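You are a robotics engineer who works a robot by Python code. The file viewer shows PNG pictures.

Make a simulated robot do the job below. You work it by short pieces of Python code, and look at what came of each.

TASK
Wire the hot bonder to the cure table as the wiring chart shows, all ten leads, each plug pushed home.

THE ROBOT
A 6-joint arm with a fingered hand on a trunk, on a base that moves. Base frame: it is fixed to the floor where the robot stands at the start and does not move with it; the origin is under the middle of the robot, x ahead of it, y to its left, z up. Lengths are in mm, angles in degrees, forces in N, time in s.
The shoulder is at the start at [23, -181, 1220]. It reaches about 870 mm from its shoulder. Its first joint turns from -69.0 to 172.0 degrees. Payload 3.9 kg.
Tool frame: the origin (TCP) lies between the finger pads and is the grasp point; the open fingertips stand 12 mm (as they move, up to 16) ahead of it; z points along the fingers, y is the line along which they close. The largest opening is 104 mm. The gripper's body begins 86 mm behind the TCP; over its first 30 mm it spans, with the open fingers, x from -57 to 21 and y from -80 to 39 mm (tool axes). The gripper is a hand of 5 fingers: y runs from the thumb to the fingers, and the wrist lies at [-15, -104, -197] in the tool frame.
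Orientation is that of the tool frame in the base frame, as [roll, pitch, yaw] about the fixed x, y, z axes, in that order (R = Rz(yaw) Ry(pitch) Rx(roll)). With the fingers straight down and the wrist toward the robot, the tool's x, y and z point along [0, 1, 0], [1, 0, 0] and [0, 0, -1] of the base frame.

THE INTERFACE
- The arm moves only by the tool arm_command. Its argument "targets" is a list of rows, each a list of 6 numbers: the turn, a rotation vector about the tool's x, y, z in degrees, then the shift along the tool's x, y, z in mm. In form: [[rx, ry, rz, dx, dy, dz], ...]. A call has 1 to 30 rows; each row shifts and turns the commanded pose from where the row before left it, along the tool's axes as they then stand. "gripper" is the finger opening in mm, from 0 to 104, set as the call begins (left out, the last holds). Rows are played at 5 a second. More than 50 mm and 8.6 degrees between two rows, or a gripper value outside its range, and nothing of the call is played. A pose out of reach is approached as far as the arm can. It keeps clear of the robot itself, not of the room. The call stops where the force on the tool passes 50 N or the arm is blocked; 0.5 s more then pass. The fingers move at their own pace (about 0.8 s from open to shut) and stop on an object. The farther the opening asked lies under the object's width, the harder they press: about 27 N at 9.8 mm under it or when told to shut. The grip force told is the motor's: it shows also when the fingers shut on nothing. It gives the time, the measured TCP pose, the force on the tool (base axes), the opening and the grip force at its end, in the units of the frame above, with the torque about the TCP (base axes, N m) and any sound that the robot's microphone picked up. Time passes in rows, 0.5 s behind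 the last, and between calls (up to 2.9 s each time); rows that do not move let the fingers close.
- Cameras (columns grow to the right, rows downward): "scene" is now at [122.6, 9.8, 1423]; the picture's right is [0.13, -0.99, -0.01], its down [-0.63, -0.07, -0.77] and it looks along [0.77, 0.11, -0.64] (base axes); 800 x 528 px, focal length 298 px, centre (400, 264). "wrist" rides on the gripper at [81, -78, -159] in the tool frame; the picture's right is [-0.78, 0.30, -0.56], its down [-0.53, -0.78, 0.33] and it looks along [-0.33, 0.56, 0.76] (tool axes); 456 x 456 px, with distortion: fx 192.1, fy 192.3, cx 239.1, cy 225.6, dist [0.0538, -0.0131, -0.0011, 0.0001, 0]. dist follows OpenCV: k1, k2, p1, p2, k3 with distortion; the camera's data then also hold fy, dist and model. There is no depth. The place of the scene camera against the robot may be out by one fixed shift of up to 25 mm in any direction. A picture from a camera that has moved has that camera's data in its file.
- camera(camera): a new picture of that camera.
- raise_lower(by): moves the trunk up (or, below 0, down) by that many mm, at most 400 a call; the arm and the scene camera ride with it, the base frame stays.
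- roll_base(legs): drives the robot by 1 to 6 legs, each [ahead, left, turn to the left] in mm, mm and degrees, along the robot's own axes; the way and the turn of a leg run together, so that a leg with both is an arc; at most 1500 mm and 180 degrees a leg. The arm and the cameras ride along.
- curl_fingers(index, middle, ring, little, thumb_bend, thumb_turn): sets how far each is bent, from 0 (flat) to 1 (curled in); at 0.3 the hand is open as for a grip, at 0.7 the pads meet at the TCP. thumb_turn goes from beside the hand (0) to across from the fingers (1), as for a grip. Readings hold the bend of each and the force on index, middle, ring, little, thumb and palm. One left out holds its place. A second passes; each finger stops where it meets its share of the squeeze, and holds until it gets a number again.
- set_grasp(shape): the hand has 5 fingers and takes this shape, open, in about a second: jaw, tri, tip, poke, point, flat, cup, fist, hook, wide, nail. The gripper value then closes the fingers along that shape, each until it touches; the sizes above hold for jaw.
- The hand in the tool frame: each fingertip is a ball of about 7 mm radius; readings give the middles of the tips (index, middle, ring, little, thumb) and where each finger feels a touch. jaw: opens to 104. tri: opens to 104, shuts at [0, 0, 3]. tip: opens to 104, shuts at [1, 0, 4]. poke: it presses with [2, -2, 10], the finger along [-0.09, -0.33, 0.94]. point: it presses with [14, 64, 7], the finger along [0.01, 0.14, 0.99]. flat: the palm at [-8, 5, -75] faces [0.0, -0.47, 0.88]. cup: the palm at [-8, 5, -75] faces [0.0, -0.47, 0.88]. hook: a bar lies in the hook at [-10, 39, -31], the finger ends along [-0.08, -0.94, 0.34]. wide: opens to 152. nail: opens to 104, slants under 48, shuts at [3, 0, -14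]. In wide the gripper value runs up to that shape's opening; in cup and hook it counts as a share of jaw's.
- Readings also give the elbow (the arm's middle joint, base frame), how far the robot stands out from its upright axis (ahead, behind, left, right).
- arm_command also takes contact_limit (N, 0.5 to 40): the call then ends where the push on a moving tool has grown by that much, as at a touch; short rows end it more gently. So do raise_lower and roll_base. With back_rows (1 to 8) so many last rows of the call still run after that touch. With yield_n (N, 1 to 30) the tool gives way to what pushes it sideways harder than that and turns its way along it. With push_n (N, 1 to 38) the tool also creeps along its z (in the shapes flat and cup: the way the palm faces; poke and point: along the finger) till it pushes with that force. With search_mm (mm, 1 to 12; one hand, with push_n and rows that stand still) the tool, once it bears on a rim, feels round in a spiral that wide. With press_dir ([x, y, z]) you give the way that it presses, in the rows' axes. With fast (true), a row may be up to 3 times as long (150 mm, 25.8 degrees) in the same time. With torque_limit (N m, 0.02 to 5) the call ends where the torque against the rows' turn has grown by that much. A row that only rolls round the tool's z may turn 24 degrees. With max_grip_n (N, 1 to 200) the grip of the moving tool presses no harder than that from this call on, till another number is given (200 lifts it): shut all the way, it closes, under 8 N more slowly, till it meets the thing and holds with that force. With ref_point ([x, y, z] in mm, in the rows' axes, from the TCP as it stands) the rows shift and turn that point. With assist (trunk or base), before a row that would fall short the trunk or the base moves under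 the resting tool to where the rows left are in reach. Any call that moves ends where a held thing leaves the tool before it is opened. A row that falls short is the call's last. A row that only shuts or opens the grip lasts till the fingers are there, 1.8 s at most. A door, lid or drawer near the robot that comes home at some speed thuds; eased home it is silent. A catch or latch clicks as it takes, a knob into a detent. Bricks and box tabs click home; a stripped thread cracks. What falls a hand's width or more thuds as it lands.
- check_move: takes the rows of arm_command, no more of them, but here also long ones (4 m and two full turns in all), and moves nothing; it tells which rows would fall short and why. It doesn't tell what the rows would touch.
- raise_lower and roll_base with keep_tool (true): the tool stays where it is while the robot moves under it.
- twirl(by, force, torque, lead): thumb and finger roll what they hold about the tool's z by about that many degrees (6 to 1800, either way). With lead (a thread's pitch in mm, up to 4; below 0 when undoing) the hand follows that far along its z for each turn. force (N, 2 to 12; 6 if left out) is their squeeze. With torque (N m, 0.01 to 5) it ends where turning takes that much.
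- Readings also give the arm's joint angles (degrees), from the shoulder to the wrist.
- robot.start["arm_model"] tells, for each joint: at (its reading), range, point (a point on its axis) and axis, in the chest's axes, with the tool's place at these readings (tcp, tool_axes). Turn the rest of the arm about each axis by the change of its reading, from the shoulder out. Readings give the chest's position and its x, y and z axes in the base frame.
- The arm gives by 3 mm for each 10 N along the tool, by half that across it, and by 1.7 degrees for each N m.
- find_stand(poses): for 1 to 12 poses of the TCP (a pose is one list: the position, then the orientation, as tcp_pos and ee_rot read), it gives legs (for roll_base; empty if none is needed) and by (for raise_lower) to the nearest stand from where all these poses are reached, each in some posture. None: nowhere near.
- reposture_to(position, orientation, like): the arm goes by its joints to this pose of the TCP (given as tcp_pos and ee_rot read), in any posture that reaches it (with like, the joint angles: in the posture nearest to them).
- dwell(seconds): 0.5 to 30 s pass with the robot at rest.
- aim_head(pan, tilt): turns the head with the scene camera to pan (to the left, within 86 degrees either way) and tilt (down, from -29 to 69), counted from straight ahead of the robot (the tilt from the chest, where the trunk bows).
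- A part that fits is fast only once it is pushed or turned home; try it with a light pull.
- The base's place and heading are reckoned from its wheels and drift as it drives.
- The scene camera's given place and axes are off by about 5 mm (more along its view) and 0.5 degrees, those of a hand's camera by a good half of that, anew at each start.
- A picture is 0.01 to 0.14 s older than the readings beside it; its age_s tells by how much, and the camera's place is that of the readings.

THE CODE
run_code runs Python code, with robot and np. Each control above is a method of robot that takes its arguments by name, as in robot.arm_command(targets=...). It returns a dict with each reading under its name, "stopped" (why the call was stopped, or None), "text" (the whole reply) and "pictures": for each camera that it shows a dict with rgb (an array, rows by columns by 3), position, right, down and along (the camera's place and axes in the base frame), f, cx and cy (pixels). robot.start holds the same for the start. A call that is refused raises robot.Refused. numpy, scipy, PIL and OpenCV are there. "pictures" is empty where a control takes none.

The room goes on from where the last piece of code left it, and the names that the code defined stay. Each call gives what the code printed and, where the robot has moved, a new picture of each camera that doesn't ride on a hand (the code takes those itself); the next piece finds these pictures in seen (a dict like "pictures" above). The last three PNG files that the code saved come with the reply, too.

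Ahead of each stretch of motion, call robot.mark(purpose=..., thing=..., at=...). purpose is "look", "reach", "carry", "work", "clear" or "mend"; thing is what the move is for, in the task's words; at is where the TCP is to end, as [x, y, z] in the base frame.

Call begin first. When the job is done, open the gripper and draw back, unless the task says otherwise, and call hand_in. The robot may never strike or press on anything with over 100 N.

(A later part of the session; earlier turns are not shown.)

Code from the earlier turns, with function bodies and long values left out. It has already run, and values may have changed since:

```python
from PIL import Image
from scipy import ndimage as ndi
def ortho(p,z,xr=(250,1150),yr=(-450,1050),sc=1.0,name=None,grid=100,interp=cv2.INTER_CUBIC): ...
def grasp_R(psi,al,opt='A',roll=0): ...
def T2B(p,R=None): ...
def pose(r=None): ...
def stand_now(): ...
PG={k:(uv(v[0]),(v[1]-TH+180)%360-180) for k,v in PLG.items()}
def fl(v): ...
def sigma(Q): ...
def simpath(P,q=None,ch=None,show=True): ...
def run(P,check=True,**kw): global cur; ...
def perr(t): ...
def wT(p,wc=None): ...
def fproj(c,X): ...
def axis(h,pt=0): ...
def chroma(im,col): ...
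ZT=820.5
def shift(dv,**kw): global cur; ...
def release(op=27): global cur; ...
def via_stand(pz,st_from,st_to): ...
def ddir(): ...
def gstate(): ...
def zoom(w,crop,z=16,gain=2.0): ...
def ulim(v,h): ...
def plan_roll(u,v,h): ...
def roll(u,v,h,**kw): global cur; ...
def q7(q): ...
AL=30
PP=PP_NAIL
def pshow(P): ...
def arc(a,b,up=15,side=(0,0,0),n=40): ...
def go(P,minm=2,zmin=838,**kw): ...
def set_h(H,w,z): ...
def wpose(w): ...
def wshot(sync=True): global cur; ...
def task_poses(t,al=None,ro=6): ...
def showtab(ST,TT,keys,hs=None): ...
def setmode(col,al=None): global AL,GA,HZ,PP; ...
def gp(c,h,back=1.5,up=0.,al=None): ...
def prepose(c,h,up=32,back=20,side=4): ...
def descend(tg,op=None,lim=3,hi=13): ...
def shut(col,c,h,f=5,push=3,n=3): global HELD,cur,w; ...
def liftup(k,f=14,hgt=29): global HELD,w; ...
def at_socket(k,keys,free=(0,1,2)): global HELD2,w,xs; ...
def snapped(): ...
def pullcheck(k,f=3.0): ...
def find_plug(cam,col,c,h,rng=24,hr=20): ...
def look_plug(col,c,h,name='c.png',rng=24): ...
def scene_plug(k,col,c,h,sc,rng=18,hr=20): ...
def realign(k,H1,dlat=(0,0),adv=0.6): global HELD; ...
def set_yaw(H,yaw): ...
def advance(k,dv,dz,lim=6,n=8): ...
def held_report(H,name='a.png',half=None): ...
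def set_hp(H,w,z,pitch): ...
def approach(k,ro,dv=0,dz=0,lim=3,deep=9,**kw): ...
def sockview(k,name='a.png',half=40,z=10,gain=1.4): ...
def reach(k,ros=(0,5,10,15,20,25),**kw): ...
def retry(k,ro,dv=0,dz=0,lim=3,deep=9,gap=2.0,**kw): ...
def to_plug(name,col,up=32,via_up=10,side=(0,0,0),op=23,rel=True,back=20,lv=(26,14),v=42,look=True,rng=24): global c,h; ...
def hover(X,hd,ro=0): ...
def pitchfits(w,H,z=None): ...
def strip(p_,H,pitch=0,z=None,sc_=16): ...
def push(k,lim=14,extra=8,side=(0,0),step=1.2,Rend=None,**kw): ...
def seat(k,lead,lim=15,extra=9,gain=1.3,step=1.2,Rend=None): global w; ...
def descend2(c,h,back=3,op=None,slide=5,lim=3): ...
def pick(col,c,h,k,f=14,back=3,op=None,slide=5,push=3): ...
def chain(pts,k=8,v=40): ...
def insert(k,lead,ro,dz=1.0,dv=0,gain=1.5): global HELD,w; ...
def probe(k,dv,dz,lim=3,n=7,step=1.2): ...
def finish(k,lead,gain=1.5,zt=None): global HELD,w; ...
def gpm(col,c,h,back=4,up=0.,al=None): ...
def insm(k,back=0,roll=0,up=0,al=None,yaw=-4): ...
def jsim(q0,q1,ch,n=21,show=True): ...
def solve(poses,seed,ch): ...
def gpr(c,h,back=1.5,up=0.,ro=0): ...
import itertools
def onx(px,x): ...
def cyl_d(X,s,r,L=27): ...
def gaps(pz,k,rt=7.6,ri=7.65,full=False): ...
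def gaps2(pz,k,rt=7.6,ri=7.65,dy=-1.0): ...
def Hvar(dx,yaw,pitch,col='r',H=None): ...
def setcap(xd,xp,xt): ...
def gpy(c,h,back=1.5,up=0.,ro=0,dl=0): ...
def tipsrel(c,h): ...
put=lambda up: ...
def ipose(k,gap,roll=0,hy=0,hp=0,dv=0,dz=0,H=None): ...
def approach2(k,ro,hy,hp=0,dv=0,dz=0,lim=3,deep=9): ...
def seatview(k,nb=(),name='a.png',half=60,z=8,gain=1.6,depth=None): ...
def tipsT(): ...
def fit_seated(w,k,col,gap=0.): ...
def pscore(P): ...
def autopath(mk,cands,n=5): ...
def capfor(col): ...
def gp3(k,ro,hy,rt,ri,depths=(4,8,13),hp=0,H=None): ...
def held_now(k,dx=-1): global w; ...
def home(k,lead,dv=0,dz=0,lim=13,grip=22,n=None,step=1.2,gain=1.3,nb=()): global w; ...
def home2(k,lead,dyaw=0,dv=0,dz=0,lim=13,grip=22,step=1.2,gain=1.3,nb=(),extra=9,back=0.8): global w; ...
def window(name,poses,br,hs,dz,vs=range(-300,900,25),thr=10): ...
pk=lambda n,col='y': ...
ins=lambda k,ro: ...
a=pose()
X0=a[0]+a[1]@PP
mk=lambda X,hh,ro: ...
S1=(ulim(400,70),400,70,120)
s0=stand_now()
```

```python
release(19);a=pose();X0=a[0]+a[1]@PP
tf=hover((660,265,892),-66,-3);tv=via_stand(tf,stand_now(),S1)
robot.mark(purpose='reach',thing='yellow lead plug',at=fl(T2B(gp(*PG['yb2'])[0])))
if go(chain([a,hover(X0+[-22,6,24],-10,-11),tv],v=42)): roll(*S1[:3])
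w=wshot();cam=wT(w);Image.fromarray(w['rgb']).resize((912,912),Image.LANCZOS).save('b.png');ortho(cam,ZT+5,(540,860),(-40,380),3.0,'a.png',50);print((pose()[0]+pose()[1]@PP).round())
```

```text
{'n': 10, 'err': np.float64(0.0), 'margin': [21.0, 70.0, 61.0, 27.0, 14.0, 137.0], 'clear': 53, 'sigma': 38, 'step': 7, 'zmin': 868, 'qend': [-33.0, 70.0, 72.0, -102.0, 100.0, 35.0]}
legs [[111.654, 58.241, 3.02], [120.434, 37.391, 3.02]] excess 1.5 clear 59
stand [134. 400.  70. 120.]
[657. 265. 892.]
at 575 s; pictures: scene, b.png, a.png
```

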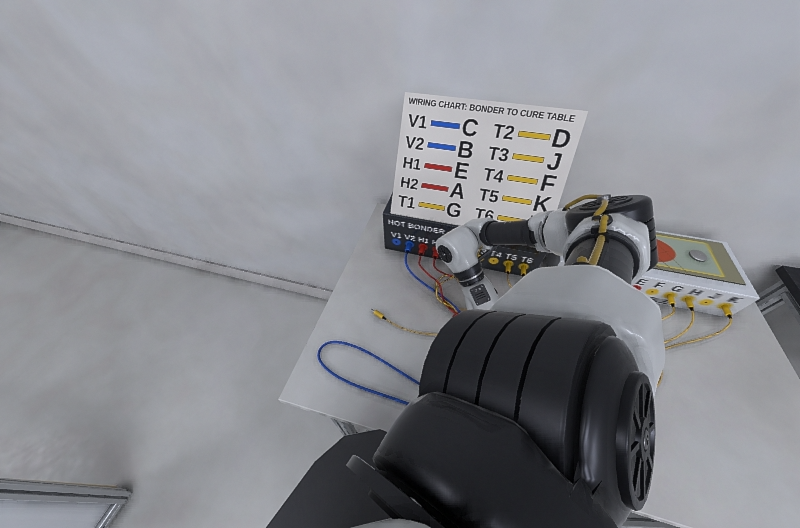

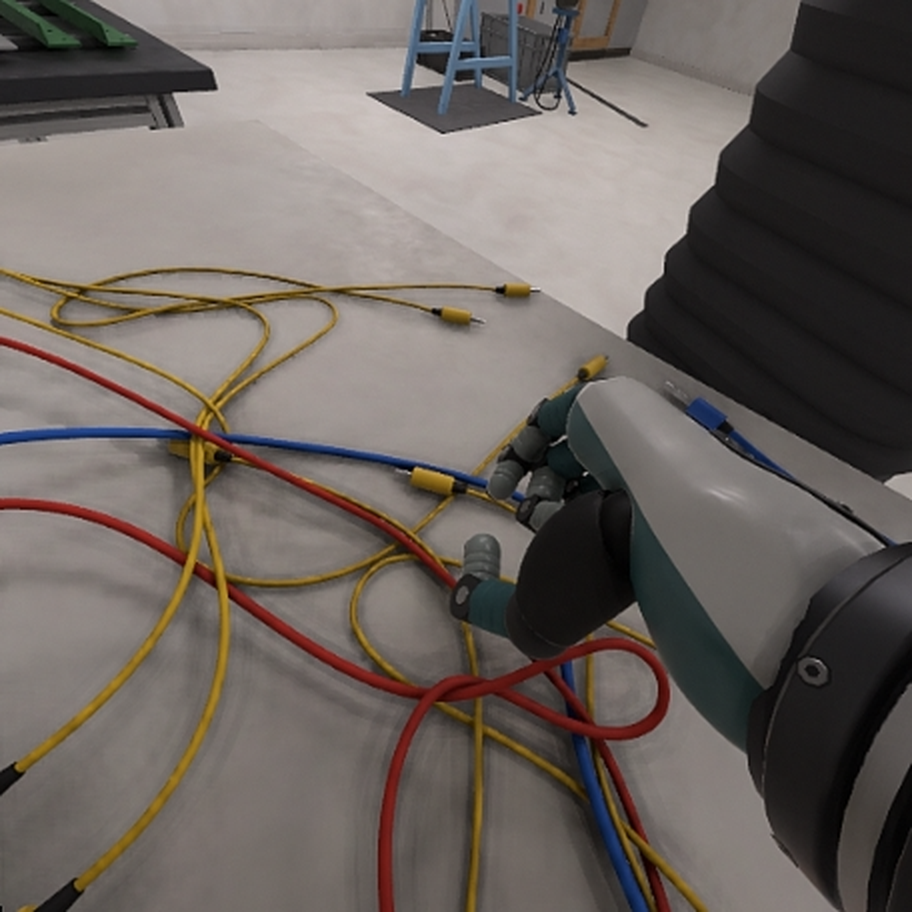

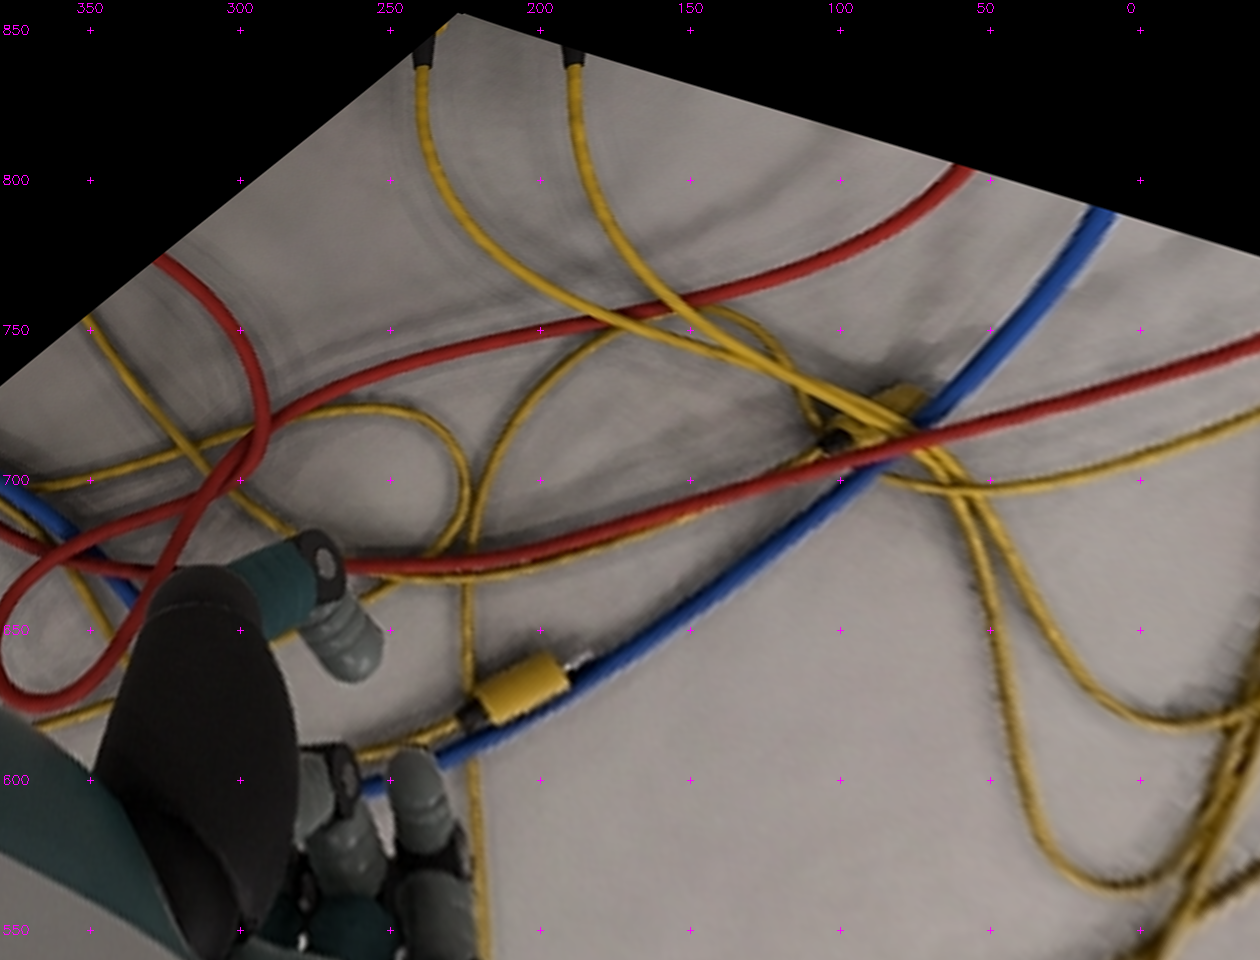

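```python
c,h=look_plug('y',PG['yb2'][0],-65,rng=12);PG['yb2']=(c,h)
def cord(cam,col,z,X0,dirn,ss,half=14):
    cr=chroma(cam['rgb'],col);out=[]
    for s_ in ss:
        l=np.arange(-half,half+0.1,0.25);X=np.r_[X0,z]+s_*axis(dirn)+l[:,None]*axis(dirn+90);uv_=fproj(cam,X);v_=ndi.map_coordinates(cr,[uv_[:,1],uv_[:,0]],order=1);wt=np.clip(v_-0.5*v_.max(),0,None)
        out.append(X[0]+(X[-1]-X[0])*((wt*np.arange(len(l))).sum()/wt.sum()/(len(l)-1)))
    return np.array(out)
cam=wT(wshot());B=cord(cam,'b',ZT+3.5,(653,163),-57,[-50,-25,-10,0,10,25,50]);print(B.round(1))
cb=B[3];hb=np.degrees(np.arctan2(*(B[5]-B[1])[[1,0]]));print(hb)
g0=gpy(cb,hb,0,0,0);g1=(g0[0]-45*axis(hb+90),g0[1])
simpath([gpy(cb,hb,0,20,0),g0,g1,(g1[0]+[0,0,22],g1[1]),prepose(c,h,24,8),gpy(c,h,8,0),gpy(c,h,8,30)])
```

```text
plug [631.2 206.8 826.8] -61.7 res 0.08 frac 0.95 moved [-2.9 -3.4]
[[619.7 201.  824. ]
 [634.1 180.5 824. ]
 [642.3 168.  824. ]
 [648.  159.7 824. ]
 [653.8 151.6 824. ]
 [662.5 139.3 824. ]
 [677.7 119.4 824. ]]
-55.46828512494249
{'n': 7, 'err': np.float64(0.0), 'margin': [-5.0, 68.0, 62.0, 53.0, 26.0, 135.0], 'clear': 41, 'sigma': 26, 'step': 25, 'zmin': 813, 'qend': [-49.0, 72.0, 79.0, -100.0, 84.0, 37.0]}
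at 575 s; pictures: c.png
```

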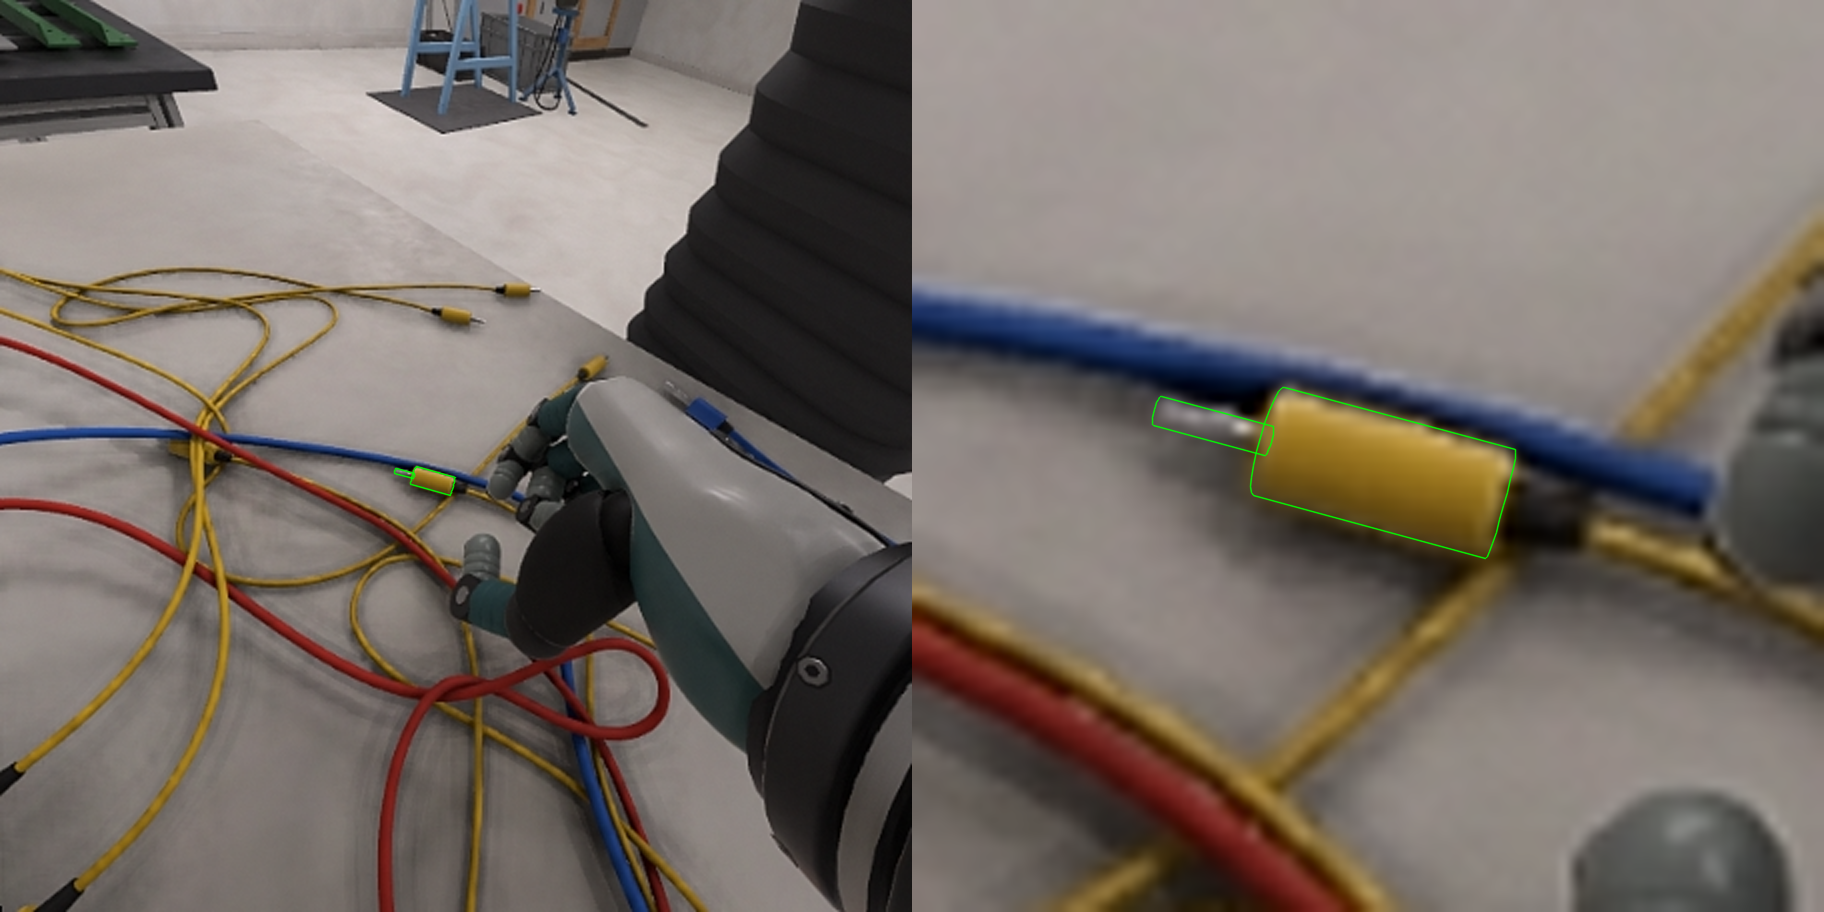

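```python
cb=B[3]-3*axis(hb)
for hh,ro in ((-56,0),(-66,0),(-72,0),(-66,-3)):
    g0=gpy(cb,hh,0,0,ro);dv=42*axis(-158);g1=(g0[0]+dv,g0[1])
    Q,inf=simpath([gpy(cb,hh,0,18,ro),g0,g1,(g1[0]+[2,4,14],g1[1]),prepose(c,h,24,10),gpy(c,h,8,0),gpy(c,h,8,30)],show=False);print(hh,ro,Q[:,0].round(),sigma(Q).round(),inf['err'])
```

```text
-56 0 [-56. -49. -57. -62. -45. -40. -49.] [39. 51. 49. 38. 44. 56. 39.] 0.0
-66 0 [-53. -46. -56. -60. -45. -40. -49.] [40. 50. 48. 38. 44. 56. 39.] 0.0
-72 0 [-51. -44. -55. -59. -45. -40. -49.] [41. 49. 48. 39. 44. 56. 39.] 0.0
-66 -3 [-48. -42. -52. -56. -45. -40. -49.] [44. 52. 51. 43. 44. 56. 39.] 0.0
at 575 s; pictures: none, as the robot has not moved
```

```python
hh=-62;g0=gpy(cb,hh,0,0,0);a=pose()
robot.mark(purpose='work',thing='blue cord lying against the yellow plug, push it aside',at=fl(T2B(g0[0]+42*axis(-158))))
go(chain([a,gpy(cb,hh,8,26,0),gpy(cb,hh,0,14,0)],k=5,v=34),gripper=10,zmin=835)
cam=wT(wshot());B2=cord(cam,'b',ZT+3.5,cb[:2],hb,[18,26,34],9);print(B2.round(1),((B2-cb)@axis(hb+90)).round(1));tipsrel(cb,hb)
w=wshot();Image.fromarray(zoom(w,(160,180,320,340),5,1.3)).save('a.png')
```

```text
{'n': 5, 'err': np.float64(0.0), 'margin': [11.0, 72.0, 69.0, 65.0, 21.0, 137.0], 'clear': 55, 'sigma': 32, 'step': 8, 'zmin': 827, 'qend': [-52.0, 70.0, 71.0, -99.0, 79.0, 29.0]}
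[[655.  146.3 824. ]
 [659.8 139.9 824. ]
 [664.6 133.5 824. ]] [-1.8 -1.5 -1.2]
tips z [19.3 19.5] l [-14.1  11.1] s [0.1 1.7]
at 576 s; pictures: scene, a.png
```

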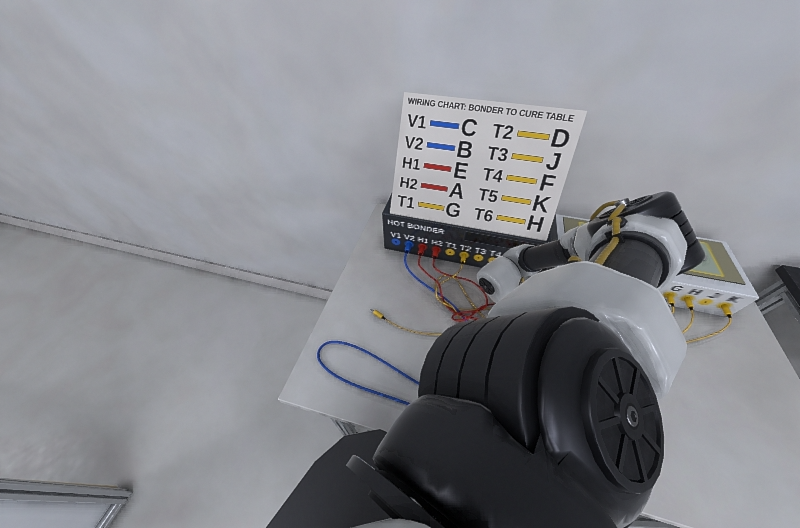

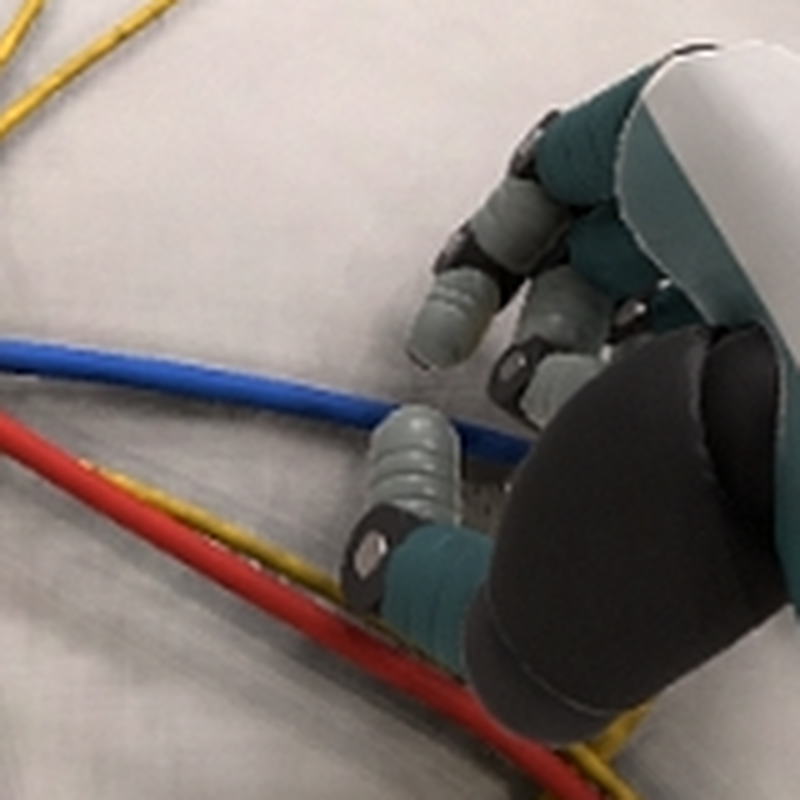

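```python
shift([[0,0,-5],[0,0,-4]]+[[0,0,-1.3]]*5,contact_limit=2);gstate();tipsrel(cb,hb)
zt=(tipsT()[:,2]-ZT)
if zt.min()<10:
    d=axis(-158);shift([d*3+[0,0,0.7]]+[d*10]*4,contact_limit=5);gstate();tipsrel(cb,hb)
w=wshot();Image.fromarray(w['rgb']).resize((912,912),Image.LANCZOS).save('b.png')
```

```text
t 577.7 z 816.5 w 9.9 grip 0.1 [0.0, 0.0, 1.5, 0.0, 0.0, 0.1] tips [2.9, 12.8, -14.0] [1.9, -12.4, -14.8] touch [None, None, [-28.8, -6.3, -33.3], None, None] F [-1.2 -0.3  1.6] stopped in row 6: the force on the tool changed by as much as was asked; the commanded pose now lies on the row's line, as far along as the tool got
tips z [ 9.7 10. ] l [-13.2  12. ] s [0.  1.7]
t 580.2 z 815.7 w 11.5 grip 0.1 [0.0, 0.0, 0.1, 0.0, 0.0, 0.1] tips [2.9, 12.8, -14.0] [1.6, -12.7, -15.9] touch None F [ 3.4 -0.8  1. ] stopped in row 5: the force on the tool changed by as much as was asked; the commanded pose now lies on the row's line, as far along as the tool got
tips z [ 8.9 10. ] l [-50.2 -24.7] s [-7.9 -7. ]
at 580 s; pictures: scene, b.png
```

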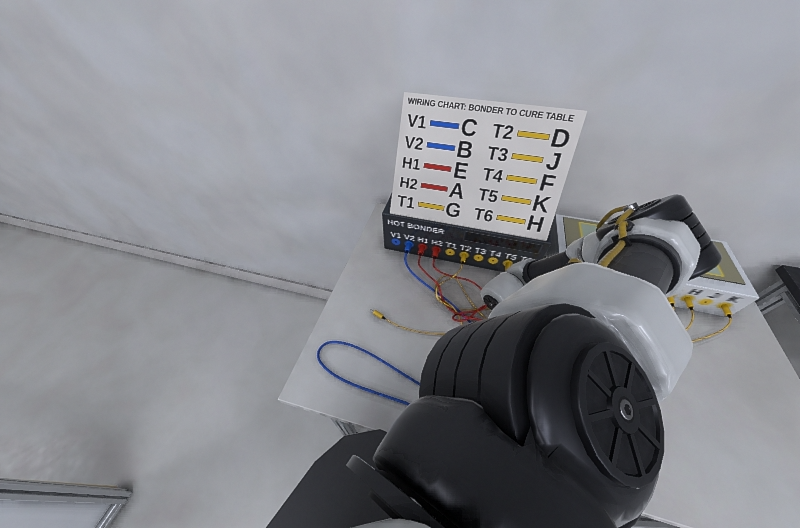

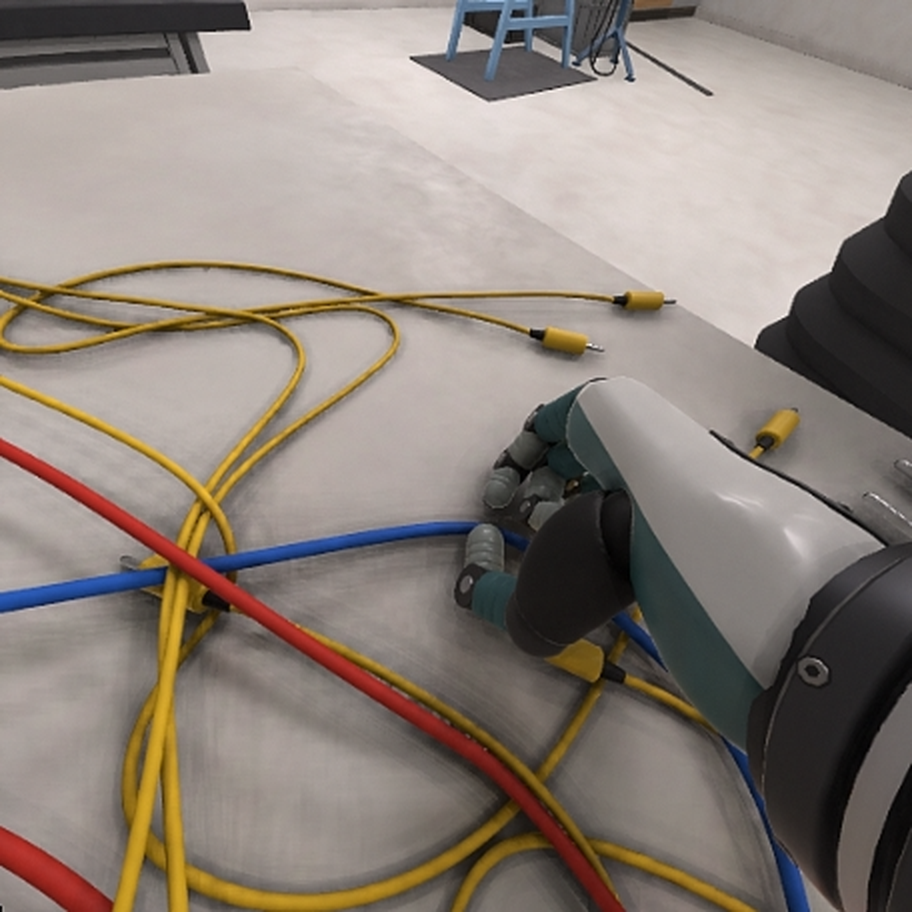

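```python
a=pose();t=prepose(c,h,22,12,side=2)
robot.mark(purpose='reach',thing='yellow lead plug',at=fl(T2B(gp(c,h)[0])))
P=chain([a,(a[0]+[1,2,17],a[1]),t],k=4,v=26);go(P,gripper=17,zmin=830)
c,h=look_plug('y',c,h,rng=14)
cam=wT(wshot());B2=cord(cam,'b',ZT+3.5,c[:2]-25*axis(h+90)[:2],h,[-5,5,15,25,40],22);print(((B2-c)@axis(h+90)).round(1))
```

```text
{'n': 5, 'err': np.float64(0.0), 'margin': [5.0, 73.0, 66.0, 60.0, 28.0, 136.0], 'clear': 57, 'sigma': 36, 'step': 7, 'zmin': 829, 'qend': [-45.0, 69.0, 77.0, -104.0, 87.0, 36.0]}
plug [626.6 203.6 826.8] -65.9 res 0.29 frac 0.9 moved [-4.6 -3.2]
[-12.9 -12.2 -10.8  -9.   -6.1]
at 582 s; pictures: scene, c.png
```

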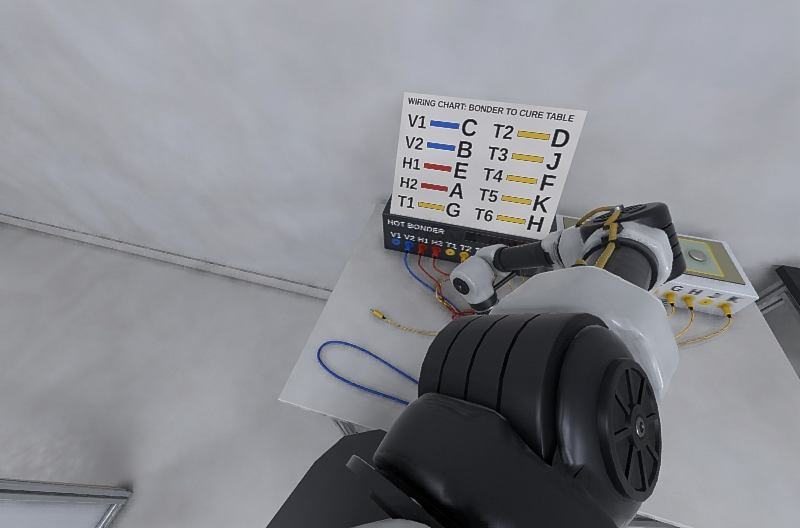

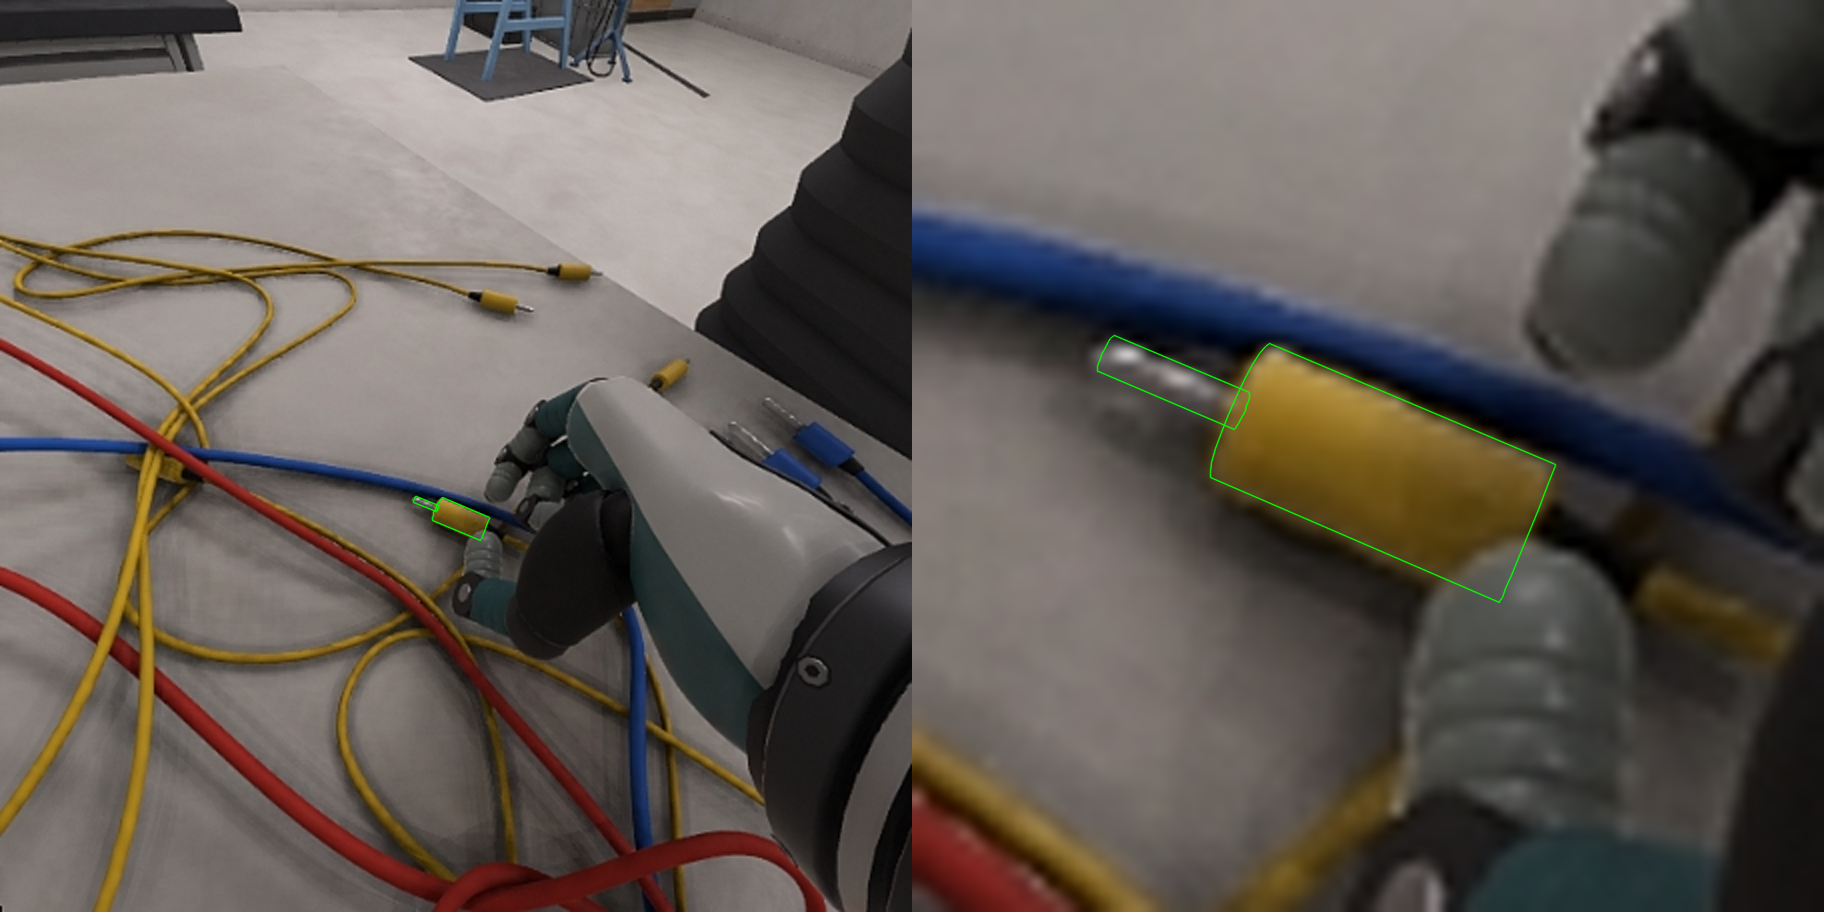

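```python
def sl(c,h,s_,l_,up=0,al=None,ro=0,dl=0):
    R=grasp_R(h-dl,AL if al is None else al,'A',ro);return (np.r_[np.array(c)[:2],ZT+HZ+up]+s_*axis(h)+l_*axis(h+90)-R@PP,R)
cam=wT(wshot())
print('blue',((cord(cam,'b',ZT+3.2,c[:2]-8*axis(h+90)[:2],h,[30,38,46],14)-c)@axis(h+90)).round(1))
for z in (3,10,16): print('red',z,((cord(cam,'r',ZT+z,c[:2]+42*axis(h+90)[:2],h,[0,20,38,55],22)-c)@axis(h+90)).round(1))
simpath([sl(c,h,38,16,16,21),sl(c,h,38,16,0,21),sl(c,h,38,0,0,21),sl(c,h,15,0,0,27),sl(c,h,-5,0,0)])
```

```text
blue [-8.1 -6.6 -4.9]
red 3 [47.7 41.5 39.6 37.9]
red 10 [49.  42.7 41.1 38.9]
red 16 [50.1 44.  42.2 40. ]
{'n': 5, 'err': np.float64(0.0), 'margin': [13.0, 75.0, 61.0, 57.0, 27.0, 138.0], 'clear': 41, 'sigma': 37, 'step': 17, 'zmin': 813, 'qend': [-40.0, 63.0, 71.0, -107.0, 88.0, 34.0]}
at 582 s; pictures: none, as the robot has not moved
```

```python
robot.mark(purpose='reach',thing='yellow lead plug, holding the blue cord aside',at=fl(T2B(sl(c,h,-5,0)[0])))
go(chain([pose(),sl(c,h,37,15.5,14,21,1)],k=2,v=26),gripper=4.5,zmin=830);tipsrel(c,h)
e=perr(sl(c,h,37,15.5,14,21,1))[0];print(e)
run([sl(c,h,37,15.5,u,21,1) for u in (8,4.5,3,1.7,0.4,-0.9,-2)],contact_limit=2.5);gstate();tipsrel(c,h)
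w=wshot();Image.fromarray(zoom(w,(160,180,320,340),5,1.3)).save('a.png')
```

```text
{'n': 4, 'err': np.float64(0.0), 'margin': [12.0, 75.0, 65.0, 64.0, 32.0, 138.0], 'clear': 54, 'sigma': 36, 'step': 6, 'zmin': 827, 'qend': [-54.0, 72.0, 67.0, -88.0, 75.0, 21.0]}
tips z [22.4 24.8] l [12.4 27.3] s [37.8 36.4]
[2.4 0.7 0.9]
STOP stopped in row 4: the force on the tool changed by as much as was asked; the commanded pose now lies on the row's line, as far along as the tool got
t 584.4 z 817.1 w 4.6 grip 0.1 [0.0, 0.1, 0.0, 0.0, 0.0, 0.0] tips [3.8, 10.7, -12.5] [3.6, -10.1, -14.7] touch None F [1.1 0.9 0.7] stopped in row 4: the force on the tool changed by as much as was asked; the commanded pose now lies on the row's line, as far along as the tool got
tips z [ 9.5 11.8] l [ 3.9 24.7] s [38.2 37.1]
at 584 s; pictures: scene, a.png
```

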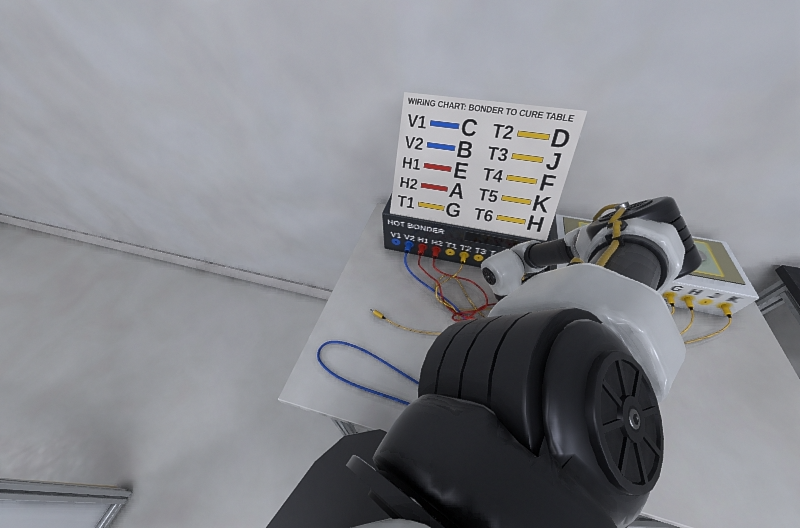

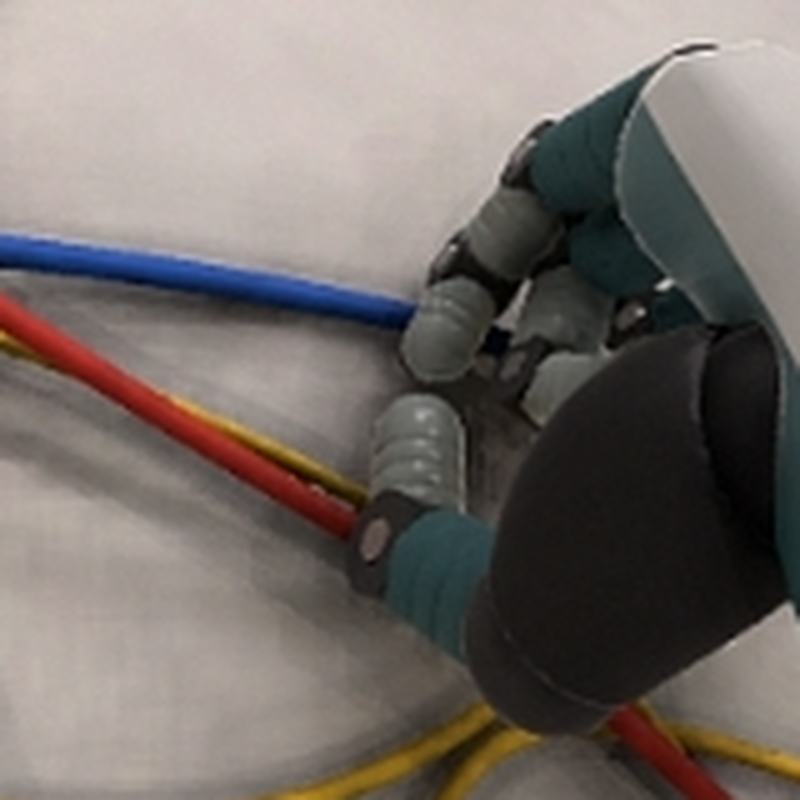

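```python
n_=axis(h+90);Z=np.array([0,0,1.])
shift([1.5*Z+1.5*n_,3.5*n_]+[-1.1*Z]*5,contact_limit=2.5);gstate();tipsrel(c,h)
w=wshot();a1=zoom(w,(160,180,320,340),5,1.3);tipsrel(c,h)
Image.fromarray(a1).save('a.png')
```

```text
t 585.9 z 818.0 w 4.6 grip 0.2 [0.1, 0.0, 0.1, 0.1, 0.0, 0.0] tips [3.8, 10.7, -12.5] [3.6, -10.1, -14.7] touch None F [-1.3  0.1  1.9] stopped in row 5: the force on the tool changed by as much as was asked; the commanded pose now lies on the row's line, as far along as the tool got
tips z [10.4 12.7] l [ 9.6 30.3] s [37.7 36.5]
tips z [ 9.2 11.5] l [ 9.8 30.6] s [39.1 38. ]
at 586 s; pictures: scene, a.png
```

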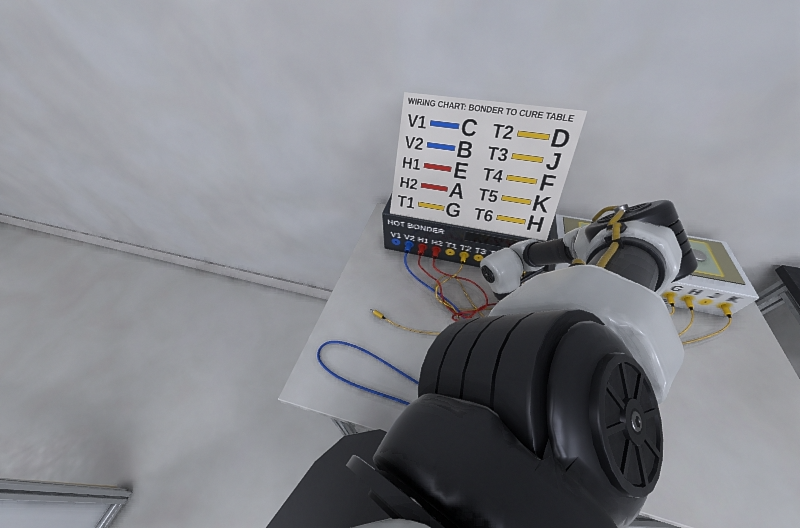

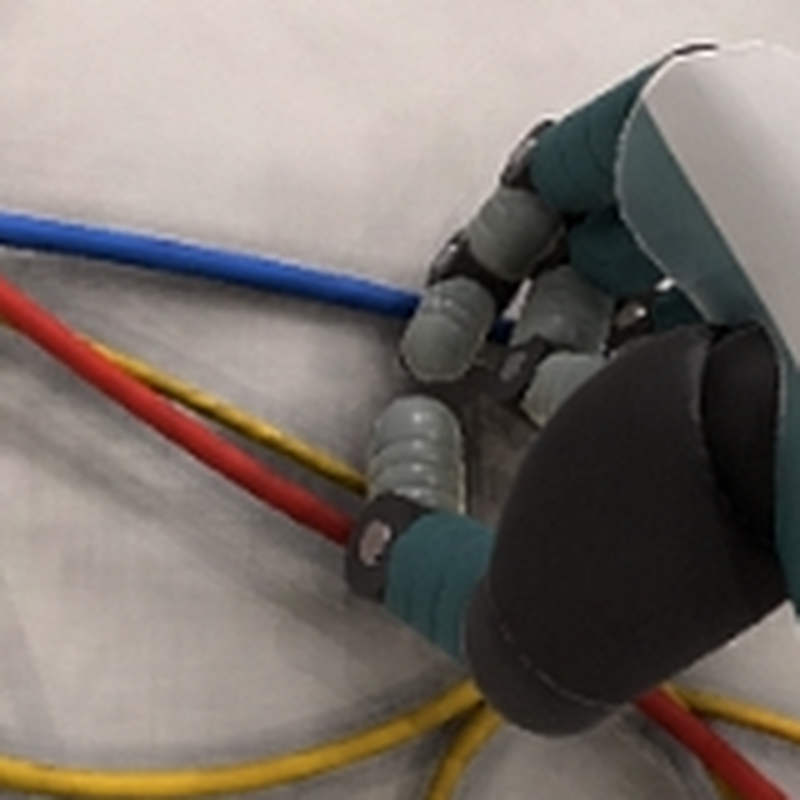

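```python
shift([-4*n_+0.3*Z,-5.5*n_,-5.5*n_-0.5*Z,-4.5*n_-0.7*Z],contact_limit=6);gstate();tipsrel(c,h)
cur=robot.arm_command(targets=[[0]*6],gripper=19);gstate();w=wshot();tipsrel(c,h)
Image.fromarray(zoom(w,(160,180,320,340),5,1.3)).save('a.png')
```

```text
t 587.2 z 815.0 w 5.5 grip 0.0 [0.1, 0.0, 0.0, 0.0, 0.0, 0.1] tips [3.9, 8.9, -14.9] [2.5, -9.7, -15.9] touch None F [ 2.  -1.   2.8] None
tips z [ 9.6 10.4] l [-6.3 12.3] s [37.6 35.7]
t 588.5 z 815.8 w 24.7 grip 0.2 [0.1, 0.1, 0.0, 0.0, 0.1, 0.0] tips [2.1, 19.5, -14.8] [2.6, -20.0, -15.5] touch None F [ 3.9 -0.9  3. ] None
tips z [10.4 11.8] l [-16.8  22.7] s [37.  36.8]
at 589 s; pictures: scene, a.png
```

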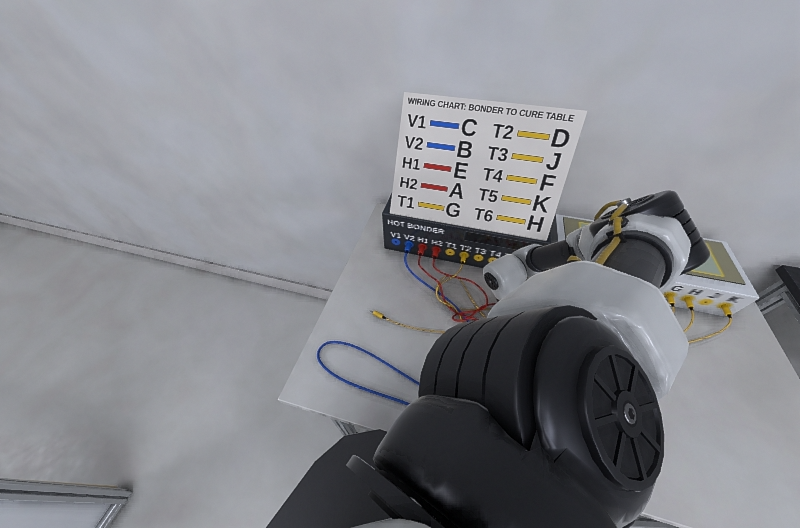

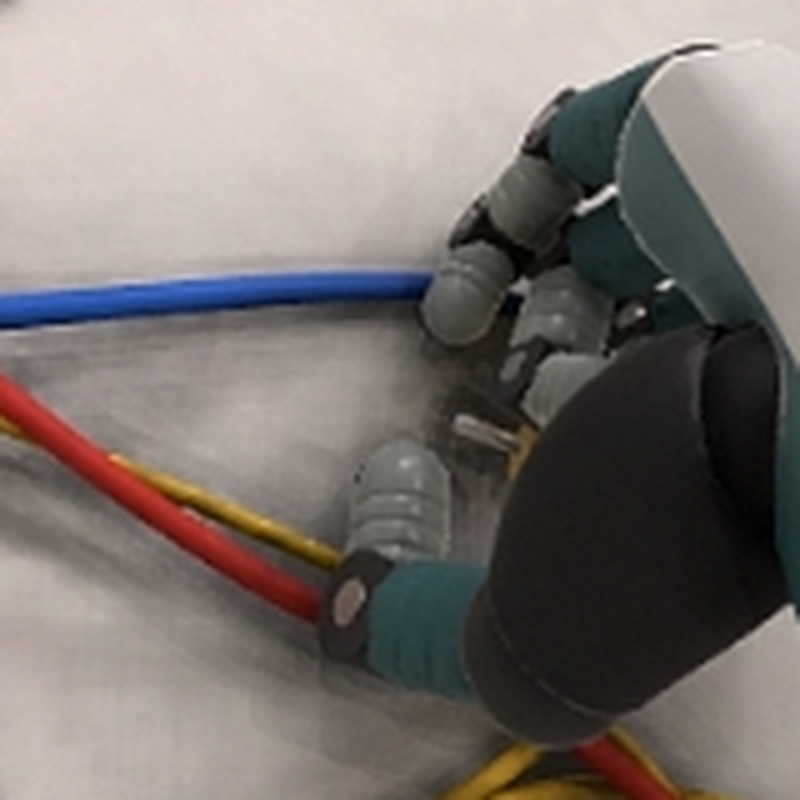

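```python
cur=robot.dwell(seconds=0.5);gstate();w=wshot();tipsrel(c,h);cam=wT(w)
Image.fromarray(zoom(w,(210,220,290,300),10,1.6)).save('a.png')
print(fproj(cam,np.array([c+26.5*axis(h),c+13.5*axis(h)])).round(1),(fproj(cam,np.array([c+26.5*axis(h),c+13.5*axis(h)]))+0.5-[210,220])*10)
```

```text
t 589.0 z 816.2 w 22.7 grip 0.1 [0.1, 0.0, 0.0, 0.0, 0.0, 0.0] tips [2.1, 19.5, -14.8] [3.0, -17.8, -14.6] touch None F [ 4.3 -1.6  3.3] None
tips z [10.7 11.4] l [-17.1  20.2] s [36.7 37.2]
[[254.  261.2]
 [266.6 266.5]] [[445.3  417.44]
 [571.22 470.35]]
at 589 s; pictures: scene, a.png
```

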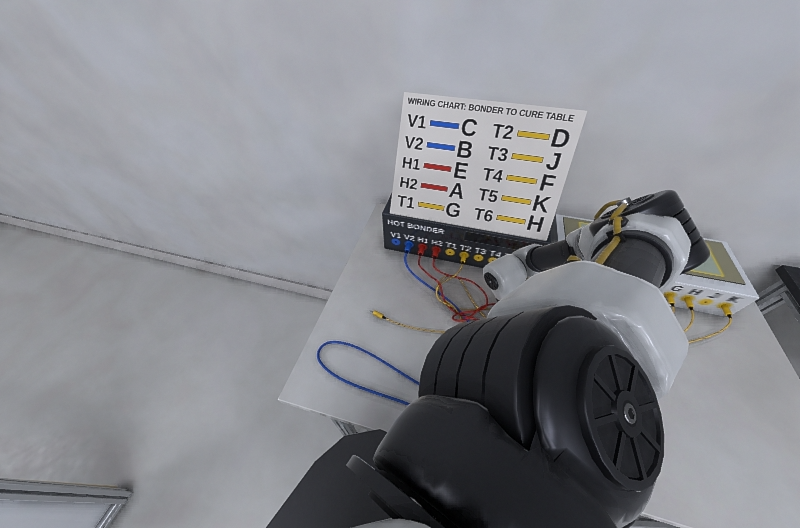

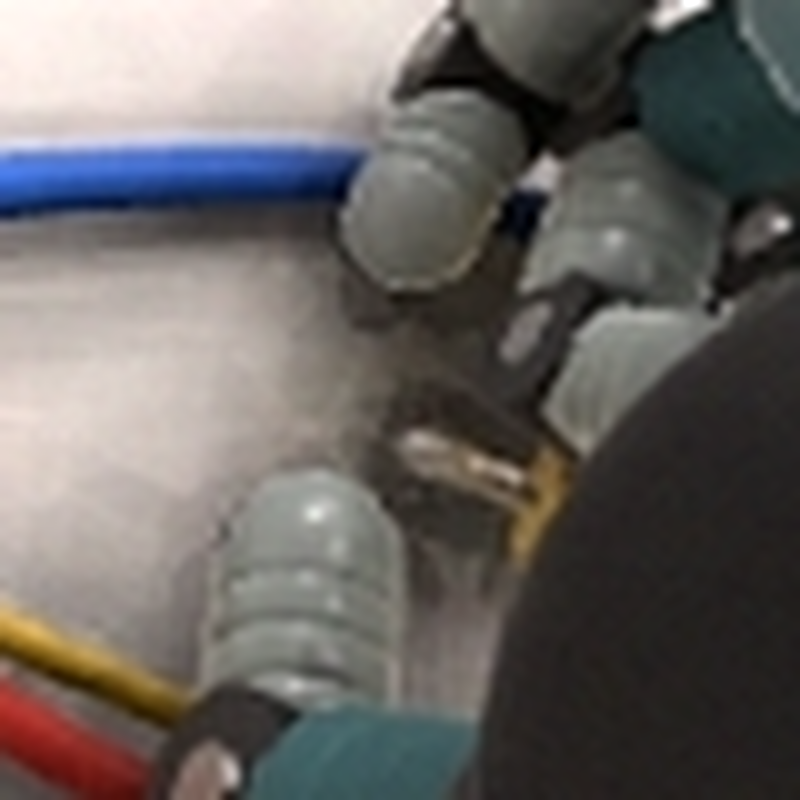

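```python
c=c+3.3*axis(h)+4.3*axis(h+90);p,R=pose();X=p+R@PP;s0_=(X-c)@axis(h);l0=(X-c)@axis(h+90);u0=X[2]-ZT-HZ;print(s0_,l0,u0)
P=[sl(c,h,s_,l_,u_,al,1) for s_,l_,u_,al in [(28,l0+2,u0+0.6,21),(21,l0+2.5,u0+0.6,21),(14,l0+2.5,u0+0.4,23),(8,l0+2.5,u0+0.2,25),(2,l0+2.5,u0,27),(-3,l0+2.5,u0,28)]]
run(P,contact_limit=8);gstate();c2,h2=look_plug('y',c,h,rng=10);tipsrel(c2,h2)
```

```text
33.59681816434913 -1.87339279723684 4.0256517121819115
STOP stopped in row 6: the force on the tool changed by as much as was asked; the commanded pose now lies on the row's line, as far along as the tool got
t 591.3 z 818.4 w 20.8 grip 0.0 [0.0, 0.0, 0.0, 0.0, 0.0, 0.0] tips [3.2, 17.3, -13.7] [1.8, -18.4, -15.7] touch None F [ 5.1 -3.1  4.1] stopped in row 6: the force on the tool changed by as much as was asked; the commanded pose now lies on the row's line, as far along as the tool got
plug [628.9 200.7 826.8] -64.0 res 0.14 frac 0.85 moved [-3.  -1.6]
tips z [11.8 13.3] l [-14.2  21.5] s [4.1 2.9]
at 591 s; pictures: scene, c.png
```

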